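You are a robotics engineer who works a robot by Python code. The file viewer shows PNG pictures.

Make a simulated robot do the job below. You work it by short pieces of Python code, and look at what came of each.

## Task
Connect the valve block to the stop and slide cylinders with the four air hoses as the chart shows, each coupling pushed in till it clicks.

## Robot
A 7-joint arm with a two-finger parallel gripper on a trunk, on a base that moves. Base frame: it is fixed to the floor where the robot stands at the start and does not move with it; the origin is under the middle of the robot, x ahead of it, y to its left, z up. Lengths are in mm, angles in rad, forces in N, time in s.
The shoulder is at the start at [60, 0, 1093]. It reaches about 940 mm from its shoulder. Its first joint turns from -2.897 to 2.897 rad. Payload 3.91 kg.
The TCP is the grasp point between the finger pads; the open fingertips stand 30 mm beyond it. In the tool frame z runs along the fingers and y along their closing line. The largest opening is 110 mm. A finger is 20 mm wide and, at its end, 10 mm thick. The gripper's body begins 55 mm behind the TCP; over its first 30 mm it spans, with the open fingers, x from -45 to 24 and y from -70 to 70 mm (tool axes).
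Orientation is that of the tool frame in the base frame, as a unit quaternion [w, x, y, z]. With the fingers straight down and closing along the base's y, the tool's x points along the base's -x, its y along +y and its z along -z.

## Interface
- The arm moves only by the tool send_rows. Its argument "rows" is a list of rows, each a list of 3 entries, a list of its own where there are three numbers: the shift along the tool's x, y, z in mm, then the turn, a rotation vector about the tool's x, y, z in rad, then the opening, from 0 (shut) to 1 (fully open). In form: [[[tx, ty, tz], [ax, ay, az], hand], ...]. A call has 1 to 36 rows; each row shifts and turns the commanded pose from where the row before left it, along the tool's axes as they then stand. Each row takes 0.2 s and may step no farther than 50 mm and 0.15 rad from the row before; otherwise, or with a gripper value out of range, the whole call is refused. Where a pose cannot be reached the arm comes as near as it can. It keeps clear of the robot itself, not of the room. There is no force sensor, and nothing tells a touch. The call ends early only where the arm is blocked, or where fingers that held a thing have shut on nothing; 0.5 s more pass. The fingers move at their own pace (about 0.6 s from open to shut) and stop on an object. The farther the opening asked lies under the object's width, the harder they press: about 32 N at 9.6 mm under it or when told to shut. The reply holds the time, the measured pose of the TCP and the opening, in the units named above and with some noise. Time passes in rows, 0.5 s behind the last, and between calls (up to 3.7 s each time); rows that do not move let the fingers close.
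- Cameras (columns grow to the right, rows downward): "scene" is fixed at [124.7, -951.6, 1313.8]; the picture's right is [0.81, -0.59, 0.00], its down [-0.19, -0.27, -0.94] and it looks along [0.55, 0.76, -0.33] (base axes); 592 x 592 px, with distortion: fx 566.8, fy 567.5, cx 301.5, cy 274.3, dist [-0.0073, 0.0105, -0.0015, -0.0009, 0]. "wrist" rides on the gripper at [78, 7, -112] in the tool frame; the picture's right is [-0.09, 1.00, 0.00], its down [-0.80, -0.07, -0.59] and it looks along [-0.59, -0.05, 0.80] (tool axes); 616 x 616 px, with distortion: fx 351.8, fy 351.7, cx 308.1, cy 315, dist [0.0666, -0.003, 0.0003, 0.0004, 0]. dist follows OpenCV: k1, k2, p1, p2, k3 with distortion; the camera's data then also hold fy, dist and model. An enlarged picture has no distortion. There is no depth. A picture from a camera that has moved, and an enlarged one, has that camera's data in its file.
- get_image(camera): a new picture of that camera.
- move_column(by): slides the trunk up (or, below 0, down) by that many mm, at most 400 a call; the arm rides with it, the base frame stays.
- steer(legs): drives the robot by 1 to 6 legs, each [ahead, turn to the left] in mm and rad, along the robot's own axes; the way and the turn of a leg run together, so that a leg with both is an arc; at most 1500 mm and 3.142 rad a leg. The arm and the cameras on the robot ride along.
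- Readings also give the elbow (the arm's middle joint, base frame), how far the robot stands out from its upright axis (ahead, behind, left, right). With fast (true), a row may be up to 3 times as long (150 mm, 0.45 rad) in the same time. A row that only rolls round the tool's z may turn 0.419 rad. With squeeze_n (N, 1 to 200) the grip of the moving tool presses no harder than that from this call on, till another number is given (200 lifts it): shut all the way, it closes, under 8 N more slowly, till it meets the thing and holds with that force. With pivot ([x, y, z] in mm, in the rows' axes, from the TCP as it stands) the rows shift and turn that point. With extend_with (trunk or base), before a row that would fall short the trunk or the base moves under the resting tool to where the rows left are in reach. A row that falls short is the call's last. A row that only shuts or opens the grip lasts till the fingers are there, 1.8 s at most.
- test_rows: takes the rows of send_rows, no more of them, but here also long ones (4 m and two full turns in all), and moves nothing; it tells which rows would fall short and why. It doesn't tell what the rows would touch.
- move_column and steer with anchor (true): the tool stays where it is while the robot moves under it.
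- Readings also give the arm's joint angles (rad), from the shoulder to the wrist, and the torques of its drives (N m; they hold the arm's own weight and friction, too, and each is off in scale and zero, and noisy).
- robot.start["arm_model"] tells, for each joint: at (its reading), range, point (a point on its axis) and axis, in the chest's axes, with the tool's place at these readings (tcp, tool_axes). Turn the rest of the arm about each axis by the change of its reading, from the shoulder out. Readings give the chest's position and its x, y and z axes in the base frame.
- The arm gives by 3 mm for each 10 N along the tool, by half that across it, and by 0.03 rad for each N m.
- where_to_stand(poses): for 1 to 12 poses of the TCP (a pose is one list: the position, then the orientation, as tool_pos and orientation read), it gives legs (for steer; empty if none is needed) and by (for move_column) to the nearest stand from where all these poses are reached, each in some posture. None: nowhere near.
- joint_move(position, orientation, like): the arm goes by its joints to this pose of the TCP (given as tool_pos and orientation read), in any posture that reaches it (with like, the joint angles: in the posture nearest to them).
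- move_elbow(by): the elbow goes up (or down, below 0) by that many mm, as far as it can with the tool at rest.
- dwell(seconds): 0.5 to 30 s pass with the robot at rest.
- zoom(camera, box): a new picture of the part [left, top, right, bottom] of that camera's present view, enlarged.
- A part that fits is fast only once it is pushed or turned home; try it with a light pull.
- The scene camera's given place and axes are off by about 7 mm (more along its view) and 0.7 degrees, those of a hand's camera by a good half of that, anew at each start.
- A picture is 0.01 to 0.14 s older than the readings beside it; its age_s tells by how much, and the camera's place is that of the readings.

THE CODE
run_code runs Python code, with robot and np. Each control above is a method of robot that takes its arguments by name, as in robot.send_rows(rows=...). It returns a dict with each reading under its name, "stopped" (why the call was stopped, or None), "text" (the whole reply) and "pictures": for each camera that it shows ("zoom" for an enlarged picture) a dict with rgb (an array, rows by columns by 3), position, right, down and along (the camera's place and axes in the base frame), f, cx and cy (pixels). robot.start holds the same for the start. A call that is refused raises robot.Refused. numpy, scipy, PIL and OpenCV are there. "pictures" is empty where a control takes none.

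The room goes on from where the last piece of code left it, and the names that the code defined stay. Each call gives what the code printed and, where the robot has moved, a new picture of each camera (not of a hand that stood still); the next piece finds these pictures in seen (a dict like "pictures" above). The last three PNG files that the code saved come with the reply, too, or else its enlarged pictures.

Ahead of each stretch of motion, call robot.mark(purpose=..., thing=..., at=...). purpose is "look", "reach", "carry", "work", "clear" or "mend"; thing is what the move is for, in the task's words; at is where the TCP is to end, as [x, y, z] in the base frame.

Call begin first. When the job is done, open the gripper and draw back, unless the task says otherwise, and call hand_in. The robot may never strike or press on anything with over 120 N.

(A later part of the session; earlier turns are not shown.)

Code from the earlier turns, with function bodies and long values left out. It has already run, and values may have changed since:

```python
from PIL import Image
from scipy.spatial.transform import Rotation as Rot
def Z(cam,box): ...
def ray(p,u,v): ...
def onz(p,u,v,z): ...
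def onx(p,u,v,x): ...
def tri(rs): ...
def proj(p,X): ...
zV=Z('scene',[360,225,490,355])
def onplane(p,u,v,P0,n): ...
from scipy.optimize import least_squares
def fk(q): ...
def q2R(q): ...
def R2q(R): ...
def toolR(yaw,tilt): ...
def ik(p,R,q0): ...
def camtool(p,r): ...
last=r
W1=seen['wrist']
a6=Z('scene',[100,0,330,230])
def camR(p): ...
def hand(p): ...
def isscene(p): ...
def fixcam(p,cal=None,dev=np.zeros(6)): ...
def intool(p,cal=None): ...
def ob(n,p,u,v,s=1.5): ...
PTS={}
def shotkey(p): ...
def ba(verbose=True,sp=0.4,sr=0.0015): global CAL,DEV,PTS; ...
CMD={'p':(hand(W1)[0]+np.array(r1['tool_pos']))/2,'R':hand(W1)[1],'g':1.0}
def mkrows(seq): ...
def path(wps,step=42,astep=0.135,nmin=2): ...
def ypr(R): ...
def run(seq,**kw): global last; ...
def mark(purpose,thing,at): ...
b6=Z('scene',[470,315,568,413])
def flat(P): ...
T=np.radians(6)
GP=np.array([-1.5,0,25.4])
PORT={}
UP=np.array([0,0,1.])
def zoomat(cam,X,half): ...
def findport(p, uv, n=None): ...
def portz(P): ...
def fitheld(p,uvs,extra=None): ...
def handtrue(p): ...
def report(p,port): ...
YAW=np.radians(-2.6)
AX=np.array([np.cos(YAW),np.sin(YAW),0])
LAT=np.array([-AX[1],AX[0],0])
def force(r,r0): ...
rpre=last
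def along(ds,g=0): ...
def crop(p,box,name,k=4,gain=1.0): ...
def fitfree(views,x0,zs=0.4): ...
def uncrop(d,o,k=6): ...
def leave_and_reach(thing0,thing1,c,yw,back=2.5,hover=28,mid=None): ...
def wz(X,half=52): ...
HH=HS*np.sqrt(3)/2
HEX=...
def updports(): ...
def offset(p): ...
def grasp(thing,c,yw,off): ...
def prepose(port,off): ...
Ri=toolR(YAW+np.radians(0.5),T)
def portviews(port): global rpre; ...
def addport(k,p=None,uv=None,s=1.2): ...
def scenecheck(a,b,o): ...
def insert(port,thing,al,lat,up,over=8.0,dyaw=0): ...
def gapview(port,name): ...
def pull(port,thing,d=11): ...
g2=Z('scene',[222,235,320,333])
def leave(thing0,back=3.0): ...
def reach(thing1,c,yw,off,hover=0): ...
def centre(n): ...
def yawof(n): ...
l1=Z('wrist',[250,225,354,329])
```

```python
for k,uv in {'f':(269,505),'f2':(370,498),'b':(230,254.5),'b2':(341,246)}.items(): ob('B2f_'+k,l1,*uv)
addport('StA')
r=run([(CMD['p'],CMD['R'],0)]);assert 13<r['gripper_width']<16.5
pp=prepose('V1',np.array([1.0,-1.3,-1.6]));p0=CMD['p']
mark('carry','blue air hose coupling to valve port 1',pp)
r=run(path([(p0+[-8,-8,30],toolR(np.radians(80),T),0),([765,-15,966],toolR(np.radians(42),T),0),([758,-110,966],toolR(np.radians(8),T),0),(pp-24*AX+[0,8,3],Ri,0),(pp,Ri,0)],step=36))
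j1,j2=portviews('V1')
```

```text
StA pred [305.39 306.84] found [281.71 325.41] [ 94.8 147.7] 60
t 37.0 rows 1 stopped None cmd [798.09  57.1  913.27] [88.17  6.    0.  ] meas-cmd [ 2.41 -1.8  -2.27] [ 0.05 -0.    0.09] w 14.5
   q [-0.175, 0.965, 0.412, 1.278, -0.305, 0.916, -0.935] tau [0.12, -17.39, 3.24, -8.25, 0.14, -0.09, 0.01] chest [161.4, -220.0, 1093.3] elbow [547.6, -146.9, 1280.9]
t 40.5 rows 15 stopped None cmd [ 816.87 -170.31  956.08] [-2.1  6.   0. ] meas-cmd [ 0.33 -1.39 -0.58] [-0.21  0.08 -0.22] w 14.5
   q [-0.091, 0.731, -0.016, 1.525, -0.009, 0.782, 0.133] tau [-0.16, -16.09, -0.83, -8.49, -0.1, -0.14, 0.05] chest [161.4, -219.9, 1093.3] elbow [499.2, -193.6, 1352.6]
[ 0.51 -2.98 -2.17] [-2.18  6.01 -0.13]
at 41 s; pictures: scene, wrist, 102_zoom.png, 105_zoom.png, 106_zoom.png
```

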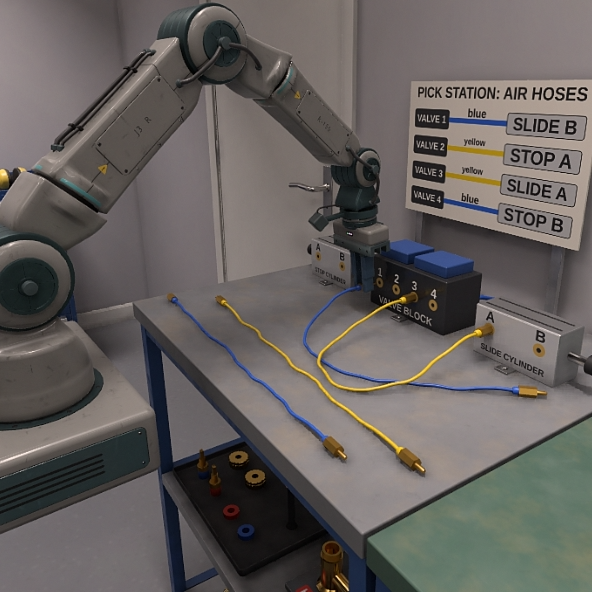

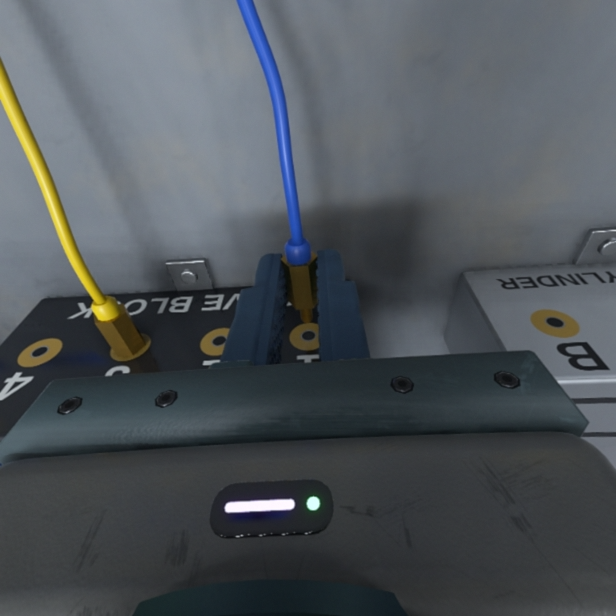

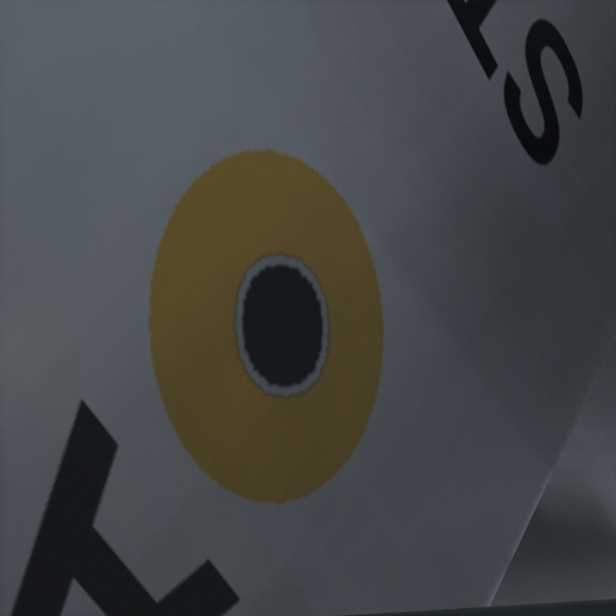

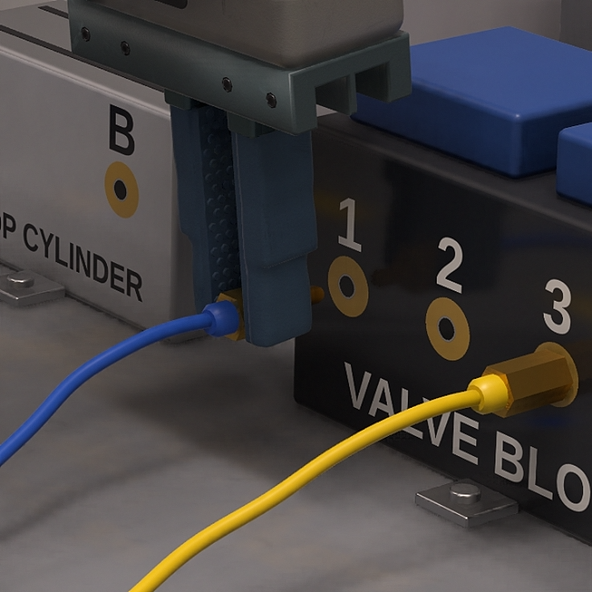

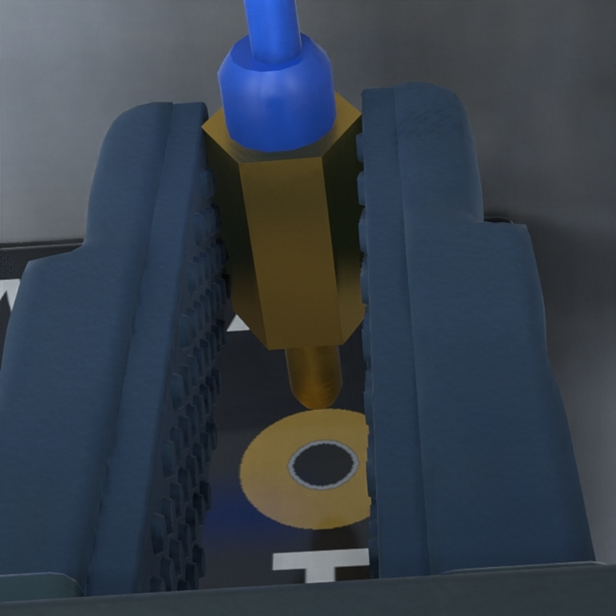

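```python
addport('V1',j2,(323.5,465));addport('StB');addport('V4');addport('StB',j1,None,0.7)
ba(False,sp=0.8,sr=0.002);updports();print(DEV[shotkey(j2)]*[1,1,1,1e3,1e3,1e3])
hp,hR=fitheld(j2,{'f':(267.5,349.5),'f2':(342.5,344.5),'b':(239.5,163),'b2':(322,157),'sb':(202,127),'sb2':(361,114)})
e=report(j2,'V1');scenecheck(j1,j2,[180,270])
```

```text
V1 pred [337.43 466.33] found [322.71 464.57] [49.6 70. ] 72
StB pred [311.47 307.05] found [290.35 309.08] [ 61.  117.4] 72
V4 pred [253.59 308.06] found [233.8  303.07] [ 51.9 110.4] 72
StB pred [119.72 189.64] found [119.72 189.09] [10. 21.] 72
cost 48.55900958239816 n 176
scene [ 8.94 14.18 -7.98 12.61  8.55  6.81] +- [1.08 0.93 0.96 0.64 1.01 0.99]
wrist [ 3.17  3.31 -3.36  3.76  2.03  1.91] +- [0.25 0.25 0.25 1.31 1.54 1.15]
  big Y2n_b2 (277, 156, 1) [-2.71  1.24]
  big [-10.    55.65  30.  ] (132, 349, 3) [-0.39  2.12]
StA [869.49  38.86 929.52] 866.84 78.26
StB [864.85 -51.25 929.66] 866.28 -11.97
V1 [ 858.97 -173.95  929.6 ] 865.98 -134.81
V2 [ 856.67 -221.76  929.51] 865.85 -182.67
V3 [ 854.15 -269.66  929.6 ] 865.51 -230.63
V4 [ 851.76 -317.56  929.68] 865.29 -278.6
SlA [ 846.02 -440.32  929.42] 865.12 -401.49
SlB [ 841.58 -530.14  929.44] 864.76 -491.42
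[ 0.18  1.13  0.44  0.01 -0.13  1.02]
held [-2.03 -0.02 25.53] [-0.19 -0.18 -0.03] res 0.6
port - tip: along 10.75 lat -0.09 up 0.34 pin yaw,pitch [-2.15  0.19]
{'b': array([343.51, 184.98]), 'b2': array([247.58, 143.66]), 'sb': array([389.97, 329.99]), 'lb': array([339.88, 432.16])}
at 41 s; pictures: c.png
```

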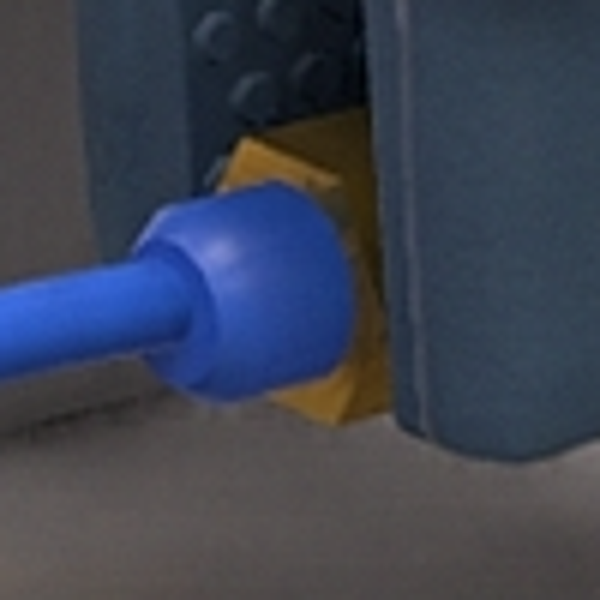

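```python
def seat(port,thing,al,lat,up,**kw):
    r=insert(port,thing.replace(' in ',' into '),al,lat,up,**kw)
    w=gapview(port,'w1.png')
    trav=(np.array(r['tool_pos'])-rpre['tool_pos'])@AX;print('travel',trav,'expected',al+14.5)
    if trav>al+13: pull(port,thing)
seat('V1','blue air hose coupling in valve port 1',11.1,-0.05,0.05)
g3=Z('scene',[482,343,580,441]);Image.fromarray(g3['rgb']).save('s.png')
```

```text
t 42.5 rows 8 stopped None cmd [ 849.94 -171.86  956.13] [-2.1  6.   0. ] meas-cmd [-7.14 -1.94 -0.43] [-0.21 -0.95 -0.36] w 14.5
   q [-0.082, 0.806, -0.016, 1.379, -0.007, 0.871, 0.124] tau [1.22, -17.68, -0.68, -16.79, -0.11, -3.11, -0.14] chest [160.4, -220.7, 1093.0] elbow [522.1, -193.3, 1326.2]
F [19.62  0.24 -1.8 ]
port - tip: along -14.19 lat -0.28 up 0.97 pin yaw,pitch [-2.33 -0.85]
travel 25.66890886171364 expected 25.6
t 43.3 rows 2 stopped None cmd [ 838.95 -171.36  956.13] [-2.1  6.   0. ] meas-cmd [ 3.75 -1.84 -2.73] [-0.09  0.43 -0.22] w 14.5
   q [-0.084, 0.784, -0.016, 1.422, -0.009, 0.824, 0.126] tau [-0.53, -15.87, 0.1, -5.71, 0.14, 1.28, -0.04] chest [162.6, -219.9, 1093.1] elbow [512.7, -193.4, 1334.7]
F [-7.66  0.56  1.48]
port - tip: along -14.56 lat -0.38 up 0.34 pin yaw,pitch [-2.22  0.58]
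at 43 s; pictures: scene, wrist, w1.png, w2.png, s.png
```

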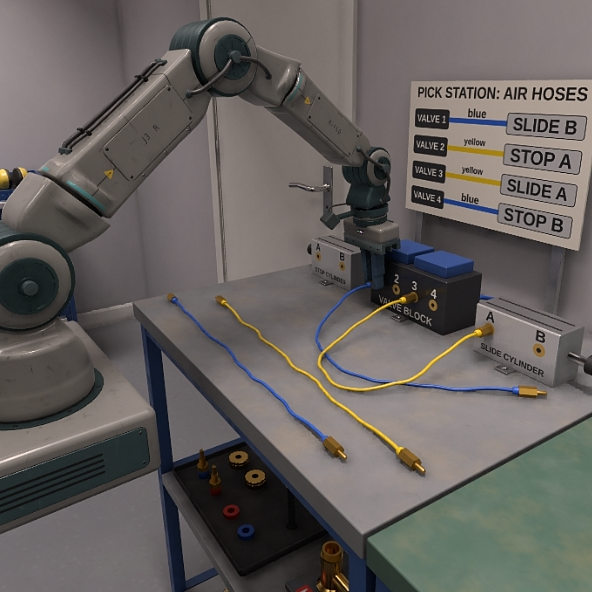

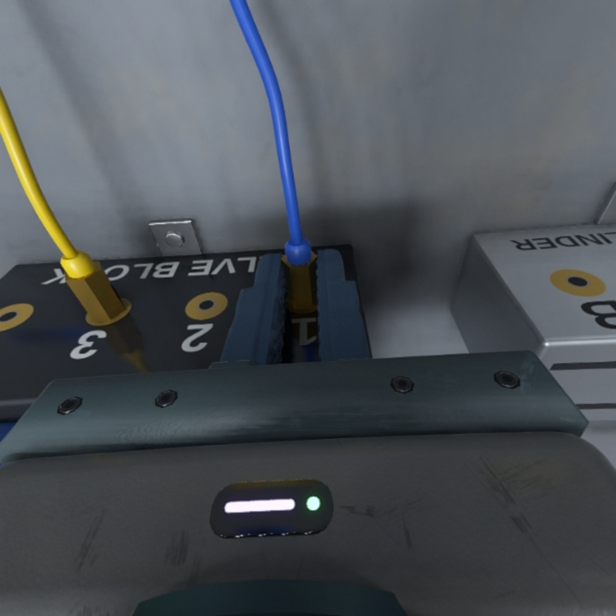

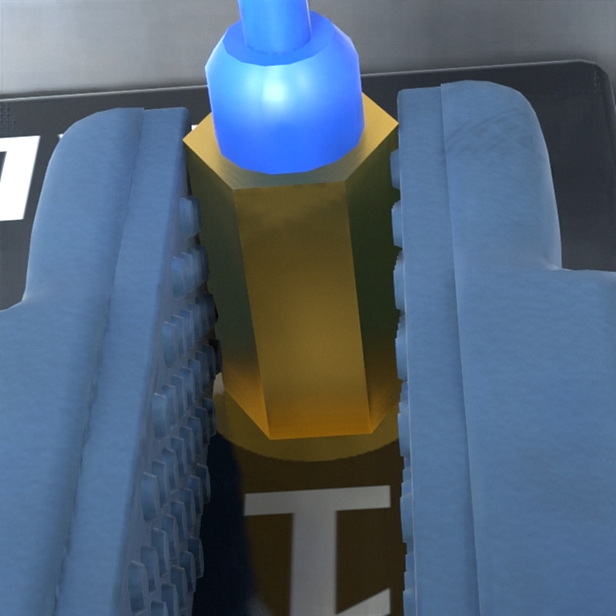

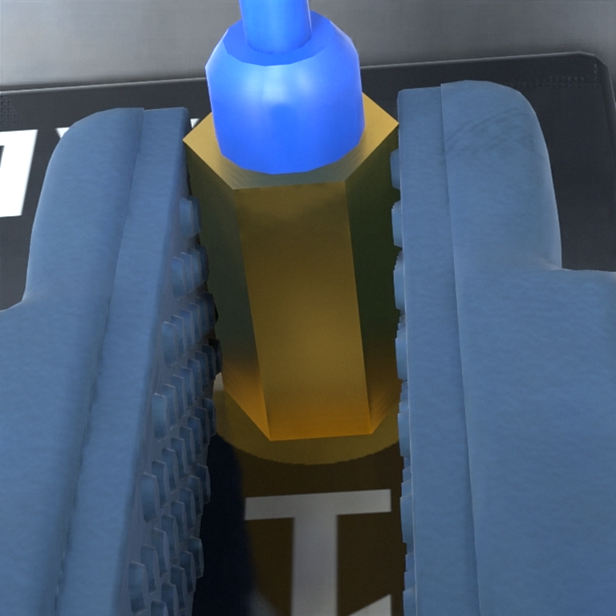

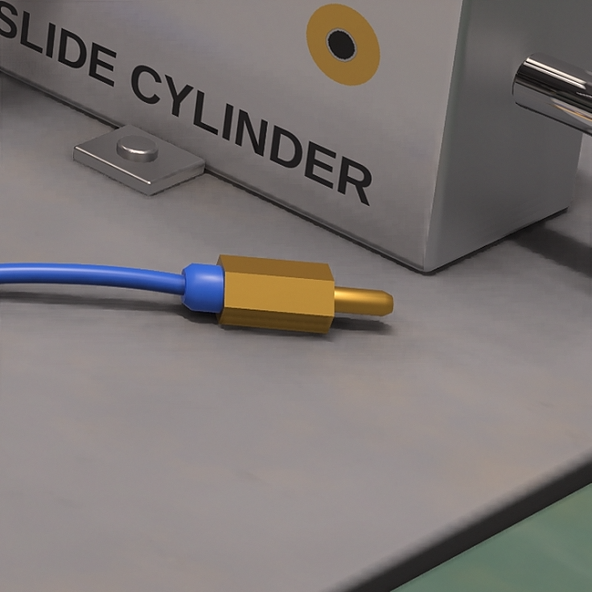

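```python
c,yw=fitfree([(g3,{'f':(333,280),'f2':(327,263),'b':(225,272),'b2':(221,256),'sf':(334,317),'sb':(224,308)},1)],[790,-545,-55],0.05)
print('cyl top corner',onplane(fixcam(b6),541,122,PORT['SlB']+AX,AX),'valve top',onplane(fixcam(zV),394,261,PORT['V4']+AX,AX))
s=fixcam(a6);t,R=hand(W1)
print('body',[R.T@(onplane(s,u,v,t+R@[24,0,0],R[:,0])-t) for u,v in [(304,256),(149,251),(298,183)]])
Rg=toolR(yw,T);pg=c-Rg@GP
for P in [[-24,55,-55],[24,55,-55],[-45,25,-55],[-13,30,-40]]:
    X=pg+Rg@P;print(P,X,'before face',round((PORT['SlB']-X)@AX,1))
```

```text
free [ 794.84 -548.64  886.1 ] [-46.54  -0.26   0.06] res 1.7
cyl top corner [ 841.29 -558.5   964.25] valve top [ 851.52 -345.07  979.66]
body [array([ 24.  , -57.45, -55.11]), array([ 24.  ,  52.73, -54.67]), array([ 24.  , -56.45, -74.41])]
[-24, 55, -55] [ 844.37 -520.95  968.41] before face -2.4
[24, 55, -55] [ 811.53 -486.3   963.39] before face 32.0
[-45, 25, -55] [ 836.96 -556.74  970.61] before face 3.4
[-13, 30, -40] [ 819.78 -531.34  952.34] before face 21.7
at 43 s; pictures: none, as the robot has not moved
```

```python
leave('blue coupling in valve port 1')
r=reach('other coupling of the blue air hose',c,yw,np.array([0.8,-1.5,-1.2]))
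l1=Z('wrist',[250,225,354,329]);print(hand(l1)[0]-CMD['p']);l2=zoomat('scene',c+[0,0,35],60)
```

```text
t 44.5 rows 4 stopped None cmd [ 835.95 -171.22  986.13] [-2.1  6.   0. ] meas-cmd [ 1.25 -0.48 -1.53] [-0.09  0.2  -0.11] w 27.7
   q [-0.08, 0.735, -0.012, 1.419, -0.005, 0.883, 0.122] tau [0.27, -15.96, -0.34, -9.32, 0.03, 0.01, -0.04] chest [161.2, -220.1, 1092.7] elbow [502.7, -194.6, 1350.4]
t 47.5 rows 13 stopped None cmd [ 791.18 -544.13  912.4 ] [-46.54   6.    -0.  ] meas-cmd [ 0.32 -0.87 -2.3 ] [ 0.03  0.01 -0.04] w 30.5
   q [0.407, 0.946, -0.199, 1.255, 0.173, 0.855, 0.197] tau [-0.31, -18.05, -1.97, -8.49, 0.01, -0.14, -0.04] chest [160.9, -220.3, 1092.7] elbow [522.6, -354.3, 1286.9]
[-0.48 -0.12 -1.14]
at 48 s; pictures: scene, wrist, 120_zoom.png, 121_zoom.png
```

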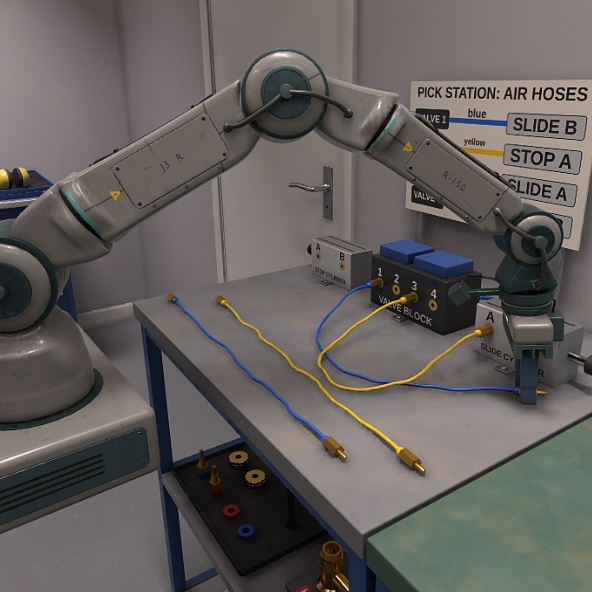

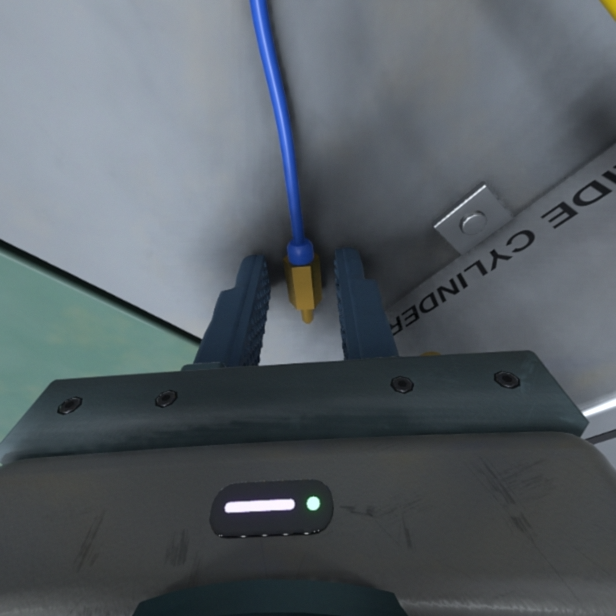

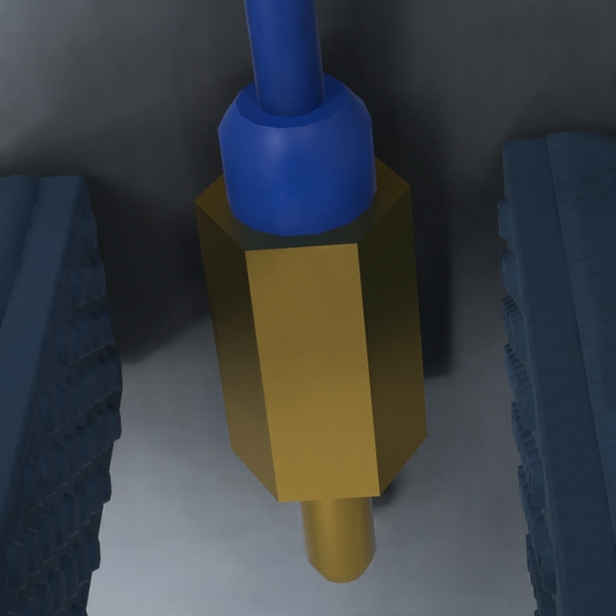

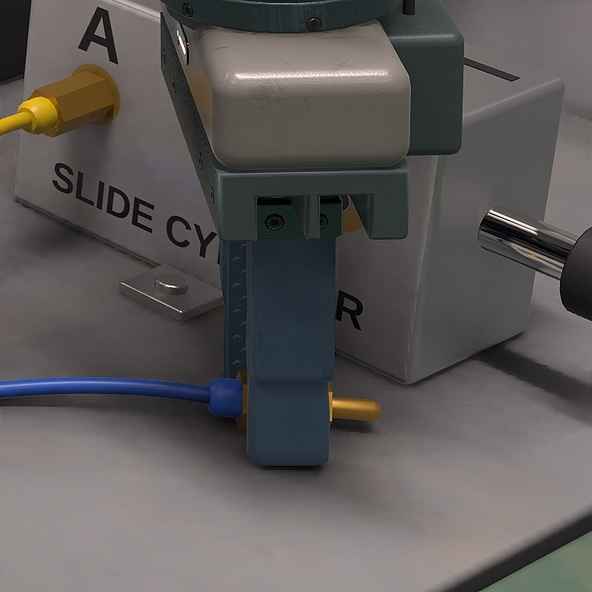

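```python
r=run([(CMD['p'],CMD['R'],0)]);assert 13<r['gripper_width']<16.5
Ri=toolR(YAW+np.radians(0.1),T)
pp=prepose('SlB',np.array([0.3,-1.2,-1.2]));p0=CMD['p']
mark('carry','blue air hose coupling to slide cylinder port B',pp)
r=run(path([(p0+[-1,4,22],toolR(np.radians(-35),T),0),(pp,Ri,0)],step=20))
j1,j2=portviews('SlB')
```

```text
t 48.1 rows 1 stopped None cmd [ 791.18 -544.13  912.4 ] [-46.54   6.    -0.  ] meas-cmd [ 0.42 -0.77 -2.2 ] [ 0.04 -0.04  0.07] w 14.4
   q [0.407, 0.946, -0.199, 1.255, 0.175, 0.855, 0.197] tau [0.38, -17.48, -1.95, -8.71, 0.01, -0.02, -0.01] chest [161.0, -220.3, 1092.7] elbow [522.6, -354.3, 1286.9]
t 49.9 rows 7 stopped None cmd [ 800.17 -527.08  955.75] [-2.5  6.   0. ] meas-cmd [-0.27 -3.12 -0.65] [-0.03  0.2  -0.09] w 14.4
   q [0.522, 0.876, 0.017, 1.236, 0.04, 0.932, -0.482] tau [0.23, -17.94, 0.11, -9.09, 0.11, -0.11, 0.01] chest [161.0, -220.5, 1092.7] elbow [499.1, -375.8, 1307.2]
[ 0.04  0.02 -0.8 ] [-2.42  6.16 -0.06]
at 50 s; pictures: scene, wrist, 125_zoom.png, 126_zoom.png
```

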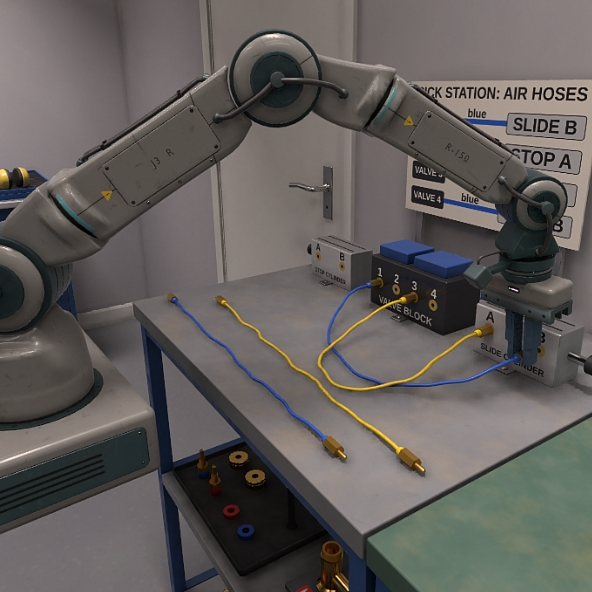

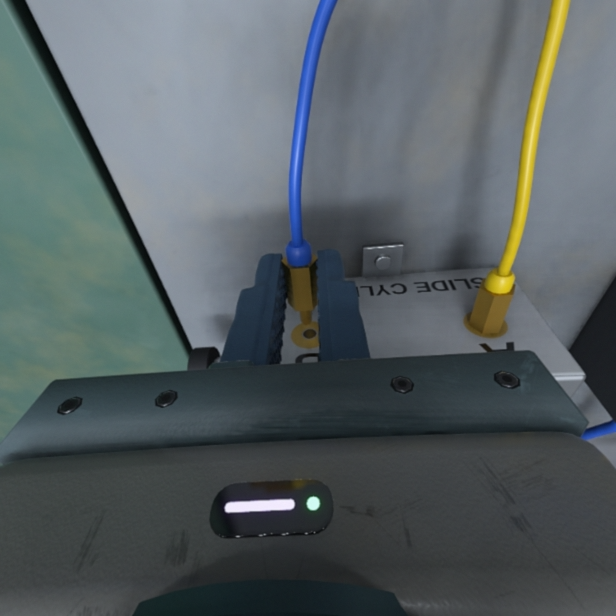

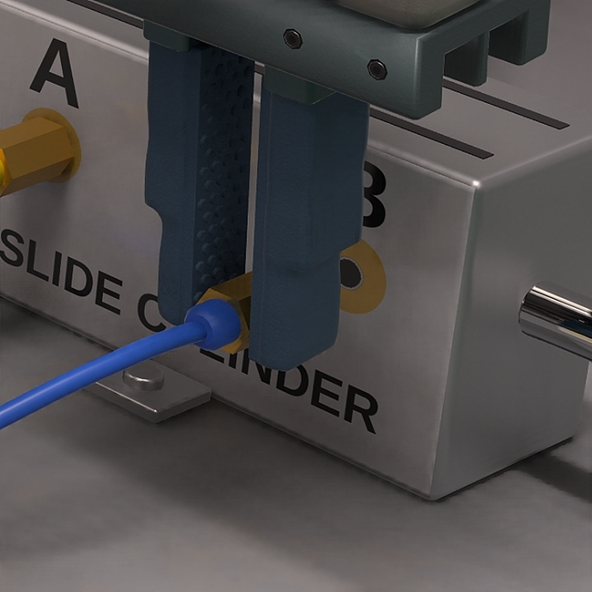

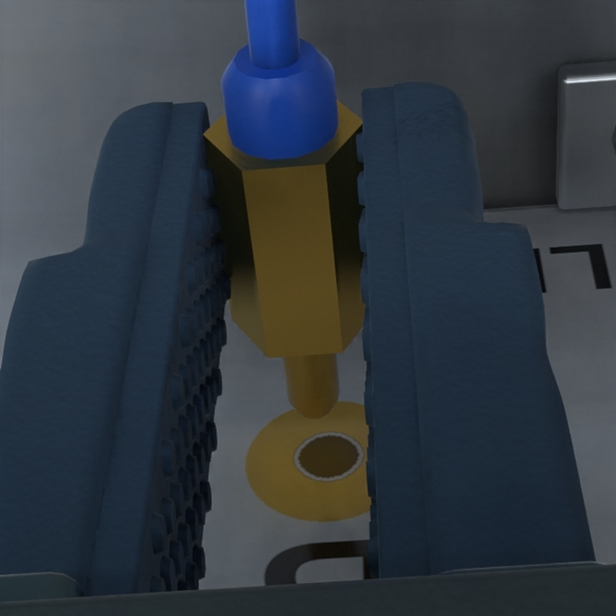

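```python
hp,hR=fitheld(j2,{'f':(265,357),'f2':(342.5,352.5),'b':(242.5,169.5),'b2':(325.5,164.5),'sb':(204,134),'sb2':(363,122)})
def align(port,w,puv,s=None,suv=None):
    t0,R=hand(w);tm=(t0+np.array(last['tool_pos']))/2;c=intool(w)
    def f(t):
        res=[proj(c,R.T@(PORT[port]-t))-puv,(t-tm)/1.0]
        if s is not None: res+=[proj(fixcam(s),t+R@(hp+hR@HEX[k]))-uv for k,uv in suv.items()]
        return np.concatenate(res)
    so=least_squares(f,t0);DEV[shotkey(w)]=np.r_[so.x-t0,0,0,0];print('hand-cmd',so.x-CMD['p'],'res',so.fun)
    e=report(w,port);return e@AX,e@LAT,e[2]
align('SlB',j2,(329,456));scenecheck(j1,j2,[180,270])
```

```text
held [-2.8  -0.09 25.26] [-1.01 -0.69 -1.05] res 1.4
hand-cmd [ 0.14 -1.77 -0.44] res [-0.02  0.05  0.25 -0.22  0.28]
port - tip: along 9.8 lat 1.07 up -1.44 pin yaw,pitch [-3.47  0.86]
{'b': array([355.2 , 195.36]), 'b2': array([182.81, 120.55]), 'sb': array([426.86, 394.32]), 'lb': array([324.7 , 515.56])}
at 50 s; pictures: c.png
```

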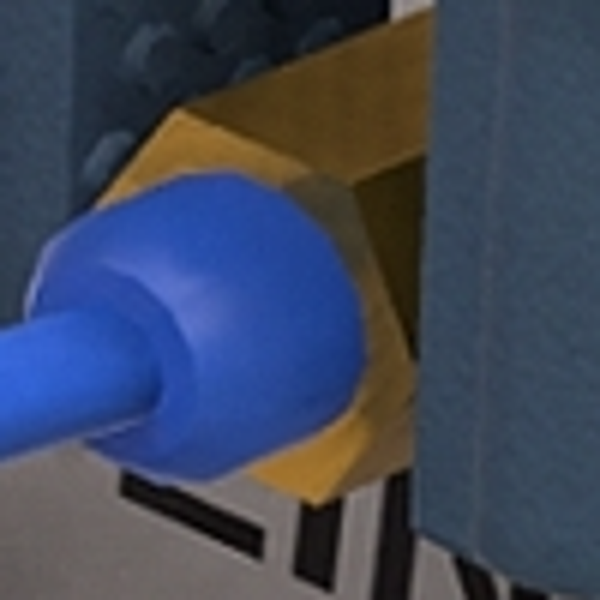

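```python
al,la,up=align('SlB',j2,(329,456),j1,uncrop({'b':(352,186),'b2':(179,108),'lb':(319,505)},[180,270]))
seat('SlB','blue air hose coupling in slide cylinder port B',al,la,up+0.3,dyaw=0.7)
g3=Z('scene',[362,410,460,508]);Image.fromarray(g3['rgb']).save('s.png')
```

```text
hand-cmd [-0.26 -1.73  0.05] res [ 0.06 -0.55 -0.15 -0.18  0.78 -0.41  0.07 -0.31  0.6   0.01  0.3 ]
port - tip: along 10.2 lat 1.05 up -1.94 pin yaw,pitch [-3.47  0.86]
t 51.9 rows 8 stopped None cmd [ 832.37 -527.86  954.11] [-1.8  6.   0. ] meas-cmd [-7.07 -1.84  0.79] [-0.49 -0.73  0.11] w 14.4
   q [0.499, 0.963, 0.012, 1.068, 0.033, 1.031, -0.461] tau [-2.92, -19.86, 2.53, -16.1, 1.2, -3.07, -0.03] chest [160.4, -221.0, 1092.9] elbow [515.3, -377.6, 1276.9]
F [18.24 -4.29 -0.87]
port - tip: along -14.04 lat 0.43 up 0.04 pin yaw,pitch [-3.26 -0.15]
travel 25.351170978619503 expected 24.695108563127732
t 52.5 rows 2 stopped None cmd [ 821.38 -527.36  954.11] [-1.8  6.   0. ] meas-cmd [ 4.12 -1.64 -1.11] [-0.39  0.43 -0.22] w 14.4
   q [0.504, 0.937, 0.016, 1.119, 0.037, 0.983, -0.466] tau [0.18, -17.06, 0.18, -7.13, 0.11, 1.31, -0.16] chest [162.2, -220.9, 1093.9] elbow [506.9, -377.5, 1287.4]
F [-5.12  2.79  0.16]
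port - tip: along -14.97 lat 0.7 up 0.61 pin yaw,pitch [-3.23  1.09]
at 52 s; pictures: scene, wrist, w1.png, w2.png, s.png
```

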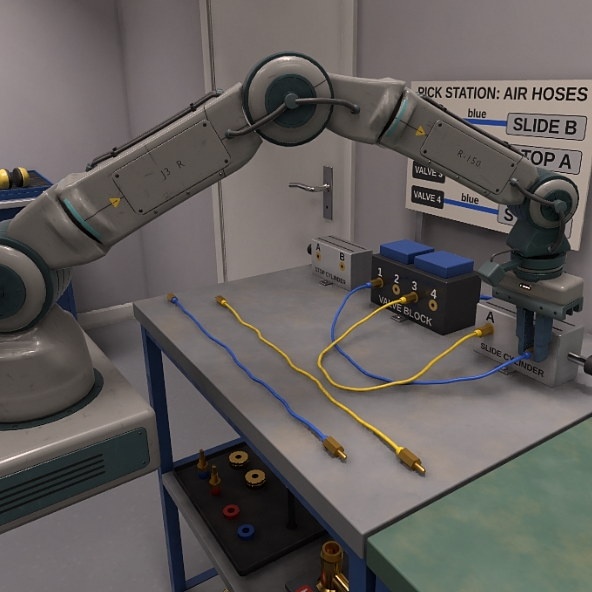

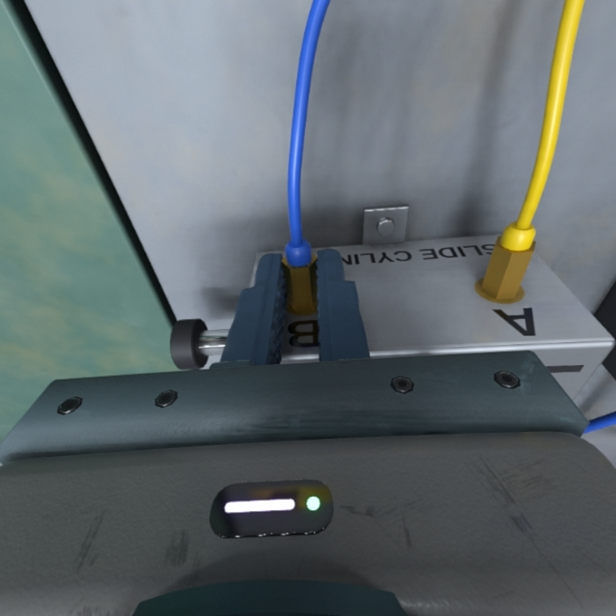

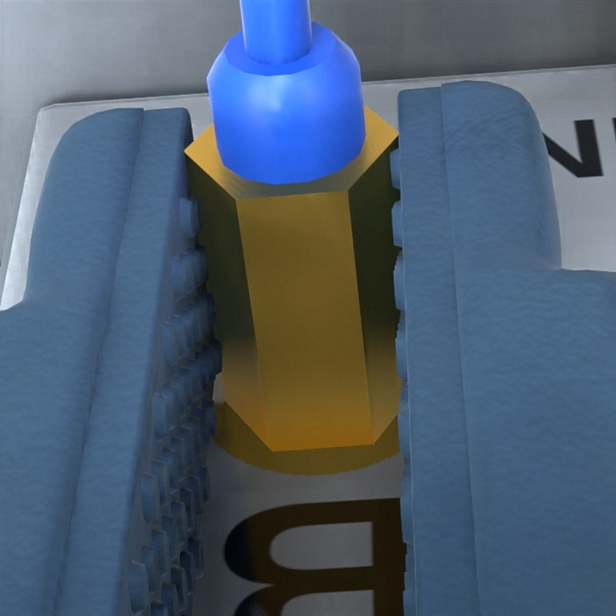

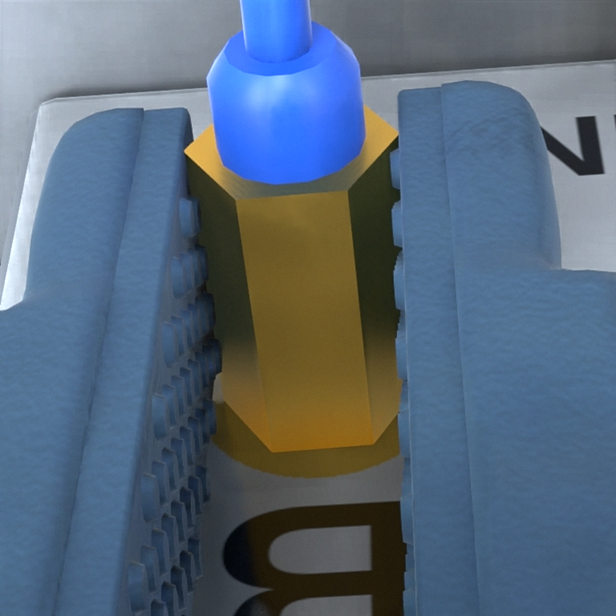

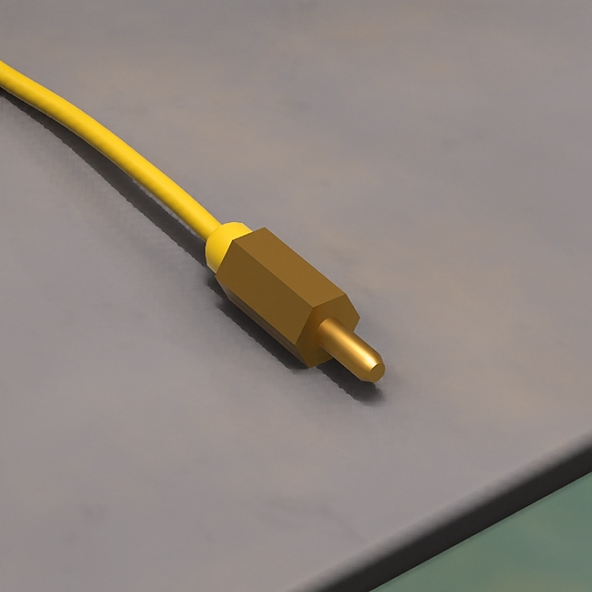

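```python
c,yw=fitfree([(g3,{'f':(313,308),'f2':(346,294),'b':(233,239),'b2':(265,227),'sf':(296,344),'sb':(215,274),'sf2':(360,318)},1)],[553,-556,-95],0.05)
leave('blue coupling in slide cylinder port B')
r=reach('coupling of the second yellow air hose',c,yw,np.array([0.3,-1.2,-1.3]))
l1=Z('wrist',[250,225,354,329]);print(hand(l1)[0]-CMD['p']);l2=zoomat('scene',c+[0,0,25],49);l3=zoomat('scene',(PORT['SlA']+PORT['SlB'])/2-15*AX,55)
```

```text
free [ 553.6  -555.83  886.1 ] [-96.13   0.45  -0.46] res 1.2
t 53.7 rows 4 stopped None cmd [ 818.38 -527.22  984.11] [-1.8  6.   0. ] meas-cmd [ 0.82 -0.98  0.59] [-0.04  0.08 -0.02] w 27.7
   q [0.51, 0.894, 0.019, 1.114, 0.037, 1.038, -0.475] tau [0.45, -17.71, -0.18, -9.84, 0.09, 0.0, -0.06] chest [162.1, -220.9, 1094.4] elbow [501.4, -374.8, 1302.4]
t 57.3 rows 16 stopped None cmd [ 553.74 -550.51  912.5 ] [-96.13   6.    -0.  ] meas-cmd [-0.04 -0.29  0.1 ] [-0.2   0.08  0.09] w 30.5
   q [0.422, 0.609, -0.41, 2.011, 0.304, 0.513, 0.67] tau [0.03, -13.02, -3.01, -6.64, -0.04, -0.03, -0.06] chest [161.9, -220.7, 1094.4] elbow [440.4, -331.8, 1387.5]
[ 0.47  1.33 -1.03]
at 57 s; pictures: scene, wrist, 136_zoom.png, 137_zoom.png, 138_zoom.png
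```

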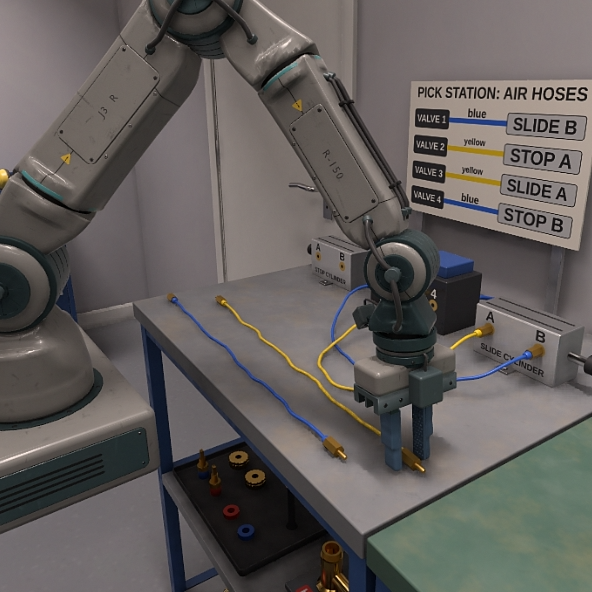

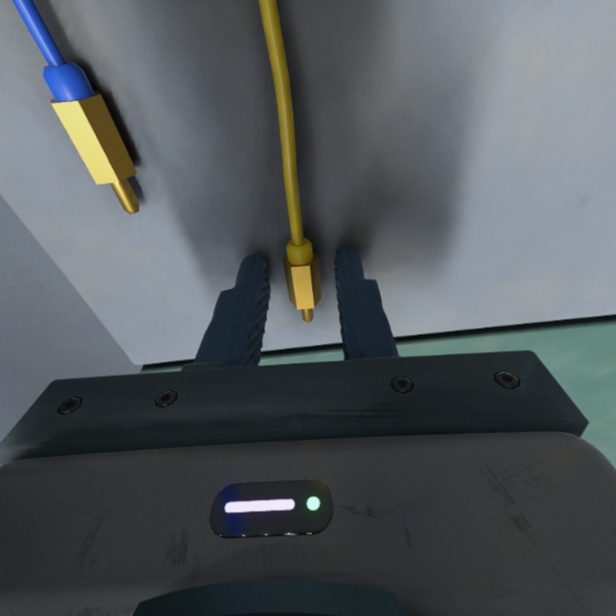

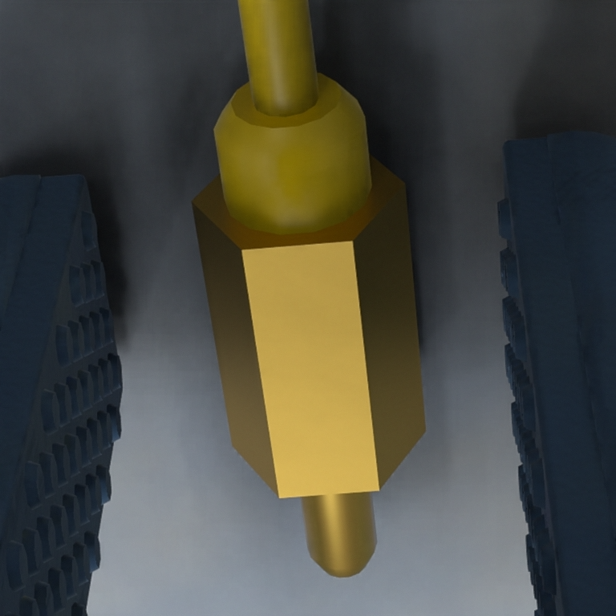

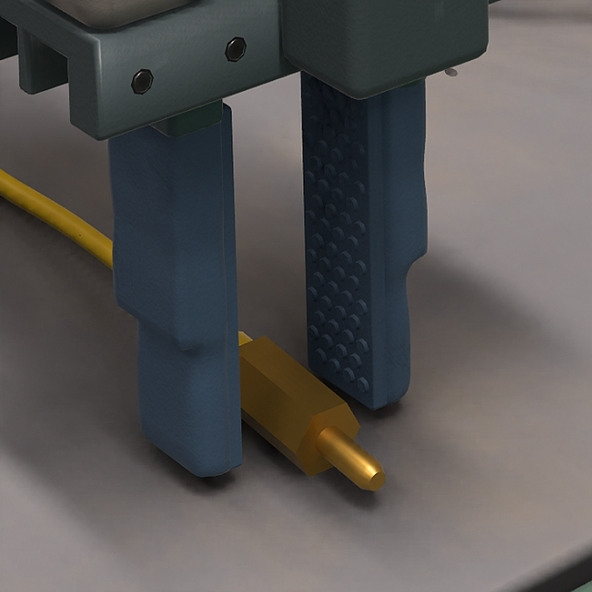

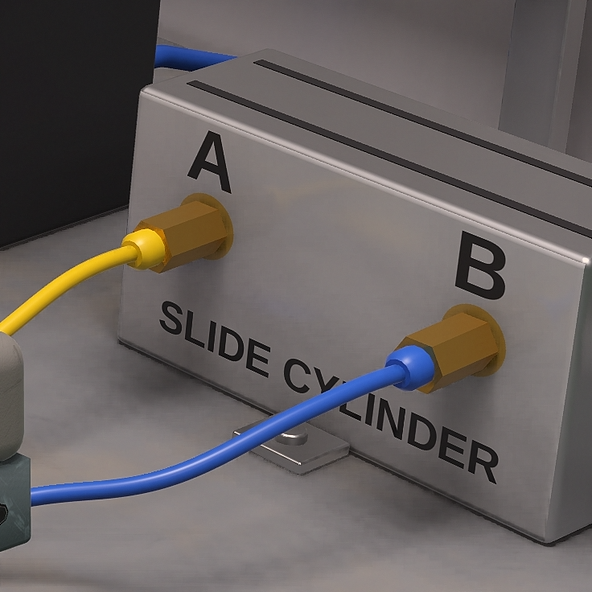

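```python
r=run([(CMD['p'],CMD['R'],0)]);assert 13<r['gripper_width']<16.5
Ri=toolR(YAW+np.radians(0.2),T)
pp=prepose('V2',np.array([0.8,-0.6,-0.6]));p0=CMD['p']
mark('carry','second yellow air hose coupling to valve port 2',pp)
r=run(path([(p0+[4,12,38],toolR(np.radians(-90),T),0),([630,-465,1015],toolR(np.radians(-55),T),0),([730,-340,1020],toolR(np.radians(-20),T),0),(pp-26*AX+[0,-6,26],Ri,0),(pp,Ri,0)],step=36))
j1,j2=portviews('V2');crop(j1,[180,270,280,370],'c.png',6,1.5);crop(j2,[0,0,616,616],'w.png',1,1.4)
```

```text
t 57.9 rows 1 stopped None cmd [ 553.74 -550.51  912.5 ] [-96.13   6.    -0.  ] meas-cmd [ 0.16 -0.39  0.2 ] [-0.2   0.08  0.09] w 14.3
   q [0.422, 0.609, -0.41, 2.011, 0.304, 0.513, 0.67] tau [0.26, -12.52, -2.81, -6.56, 0.02, -0.08, -0.02] chest [161.9, -220.8, 1094.4] elbow [440.4, -331.8, 1387.5]
t 61.8 rows 17 stopped None cmd [ 814.76 -219.3   955.21] [-2.4  6.  -0. ] meas-cmd [ 1.44 -0.7  -1.01] [ 0.1  -0.03 -0.11] w 14.3
   q [0.014, 0.723, 0.01, 1.545, -0.016, 0.77, 0.054] tau [0.61, -15.86, -0.3, -8.45, 0.04, -0.11, -0.06] chest [162.0, -220.7, 1094.4] elbow [502.1, -222.9, 1353.5]
[ 1.17  0.14 -0.51] [-2.18  6.14  0.07]
at 62 s; pictures: scene, wrist, c.png, w.png
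```

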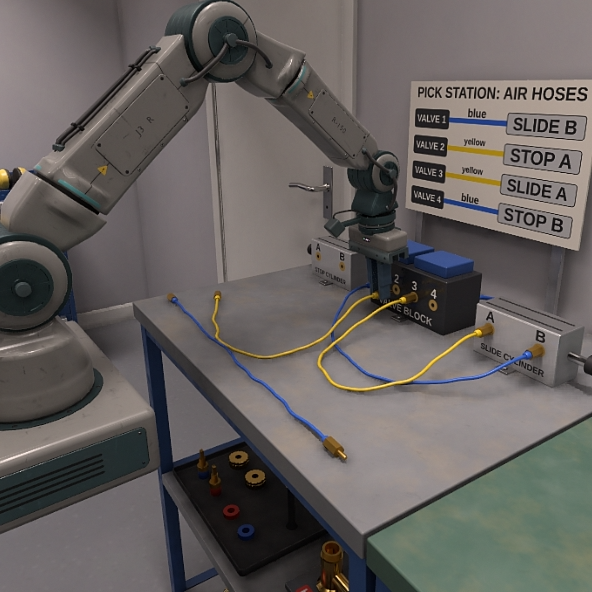

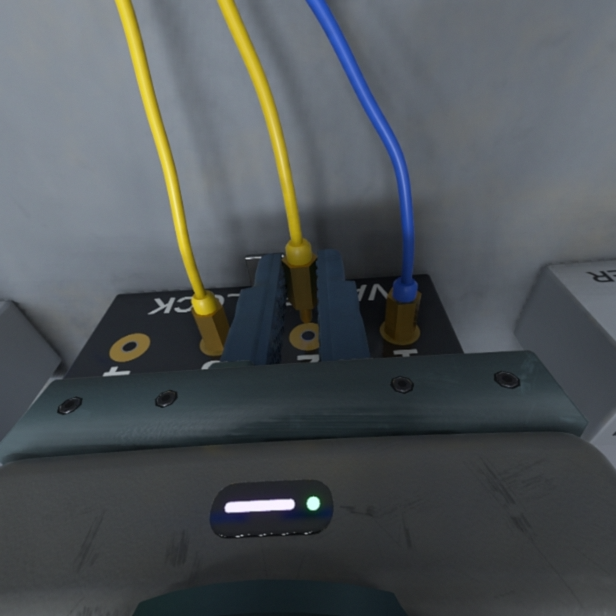

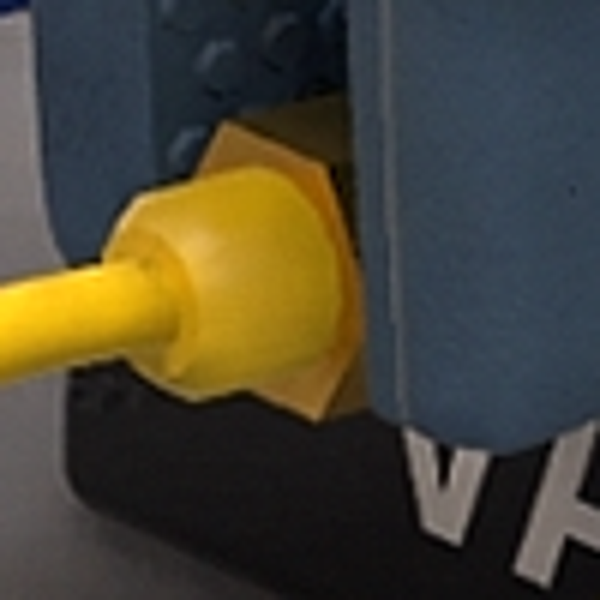

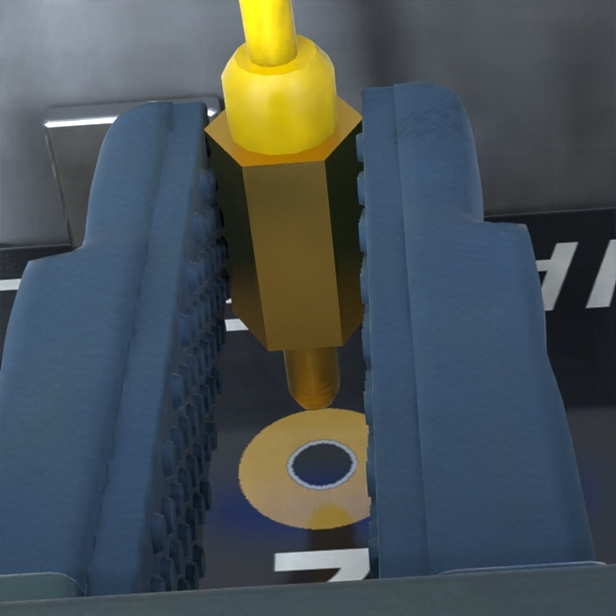

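```python
hp,hR=fitheld(j2,{'f':(267,351),'f2':(342,346),'b':(242.5,166),'b2':(325,160),'sb':(204,130),'sb2':(362,117)})
al,la,up=align('V2',j2,(322,464.5),j1,uncrop({'b':(326,165),'b2':(224,120),'lb':(317,421)},[180,270]))
assert abs(la)<1.5 and abs(up)<1.5
seat('V2','yellow air hose coupling in valve port 2',al,la,up+0.2)
g3=Z('scene',[160,262,258,360]);Image.fromarray(g3['rgb']).save('s.png')
```

```text
held [-2.43 -0.07 25.76] [-1.25  0.16 -0.79] res 1.0
hand-cmd [ 0.92 -0.57 -1.4 ] res [-0.02 -0.09 -0.38 -0.29 -0.64 -0.33 -0.14 -0.19  0.26  0.44 -0.14]
port - tip: along 9.85 lat 0.14 up 1.05 pin yaw,pitch [-2.98 -0.01]
t 63.8 rows 8 stopped None cmd [ 846.59 -220.6   956.46] [-2.4  6.  -0. ] meas-cmd [-5.59 -1.1   0.54] [ 0.11 -1.07 -0.02] w 14.3
   q [0.016, 0.792, 0.01, 1.403, -0.014, 0.859, 0.049] tau [1.02, -17.74, -1.14, -16.66, -0.17, -3.29, 0.0] chest [159.2, -221.0, 1093.9] elbow [519.6, -220.9, 1335.3]
F [19.33 -1.26 -1.39]
port - tip: along -13.91 lat 0.86 up 0.06 pin yaw,pitch [-3.03 -1.08]
travel 24.85158721062941 expected 24.353644008776293
t 64.5 rows 2 stopped None cmd [ 835.6  -220.1   956.46] [-2.4  6.  -0. ] meas-cmd [ 4.9  -0.7  -1.26] [0.22 0.42 0.01] w 14.3
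   q [0.016, 0.771, 0.01, 1.445, -0.016, 0.815, 0.049] tau [0.47, -17.28, -0.76, -7.06, -0.08, 0.8, 0.03] chest [162.2, -220.4, 1094.0] elbow [512.7, -219.8, 1338.9]
F [-5.79 -0.2   3.64]
port - tip: along -12.79 lat 0.68 up 0.25 pin yaw,pitch [-2.97  0.19]
at 65 s; pictures: scene, wrist, w1.png, w2.png, s.png
```

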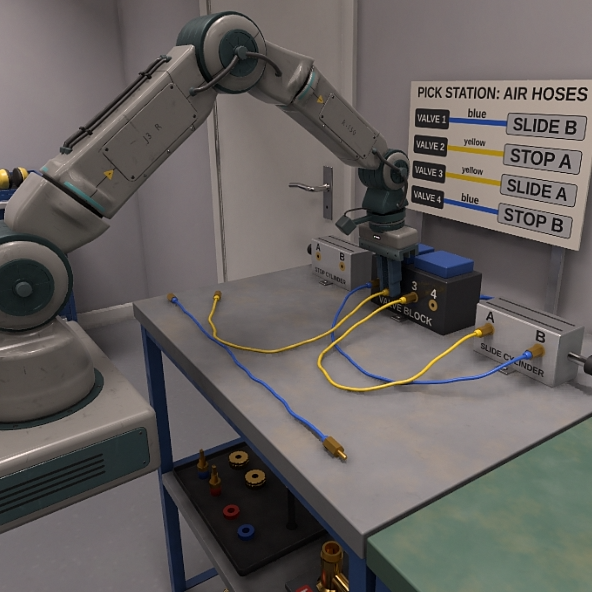

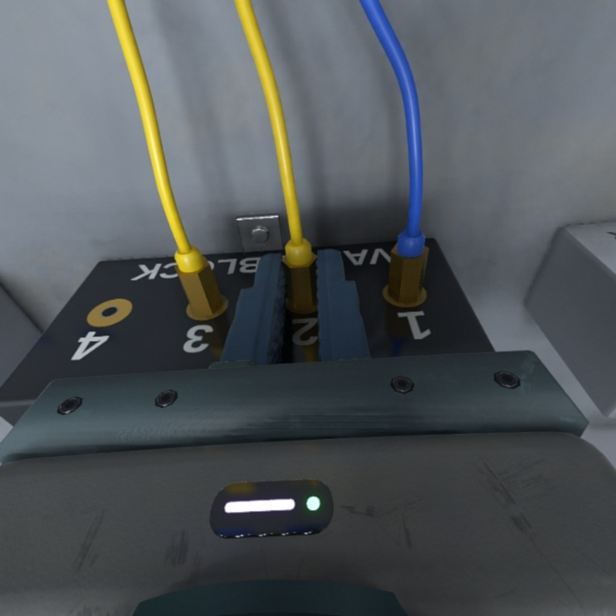

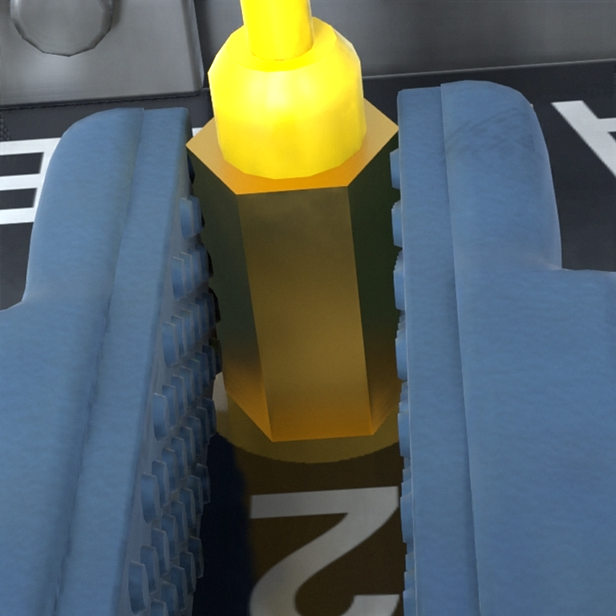

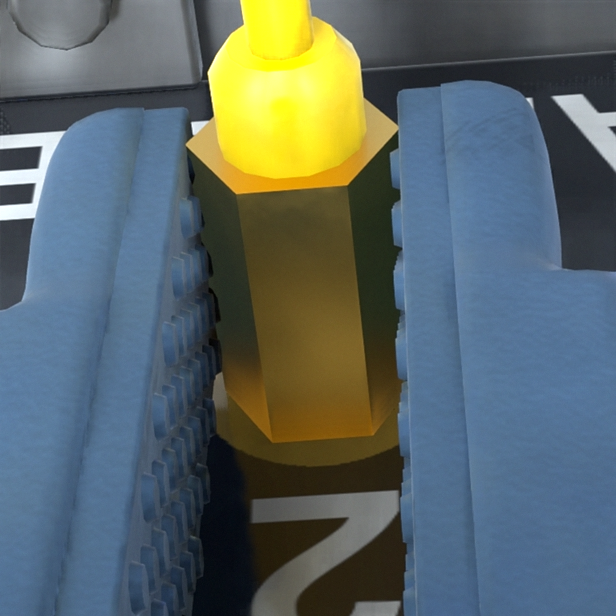

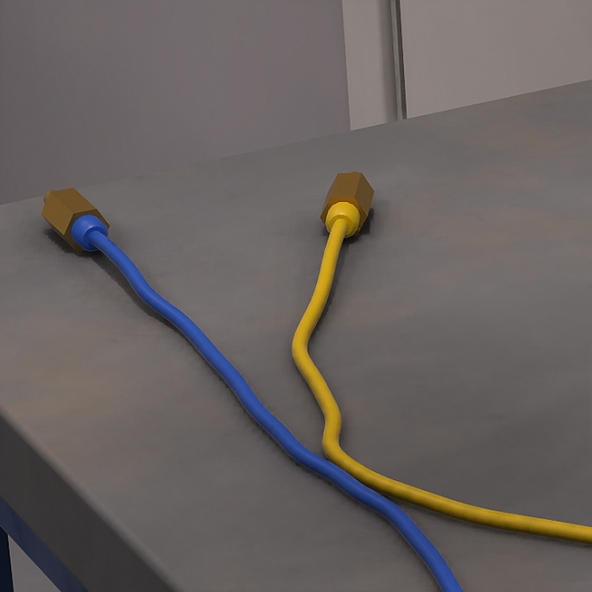

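```python
crop(g3,[300,155,400,255],'c.png',6,1.6)
```

```text
at 65 s; pictures: c.png
```

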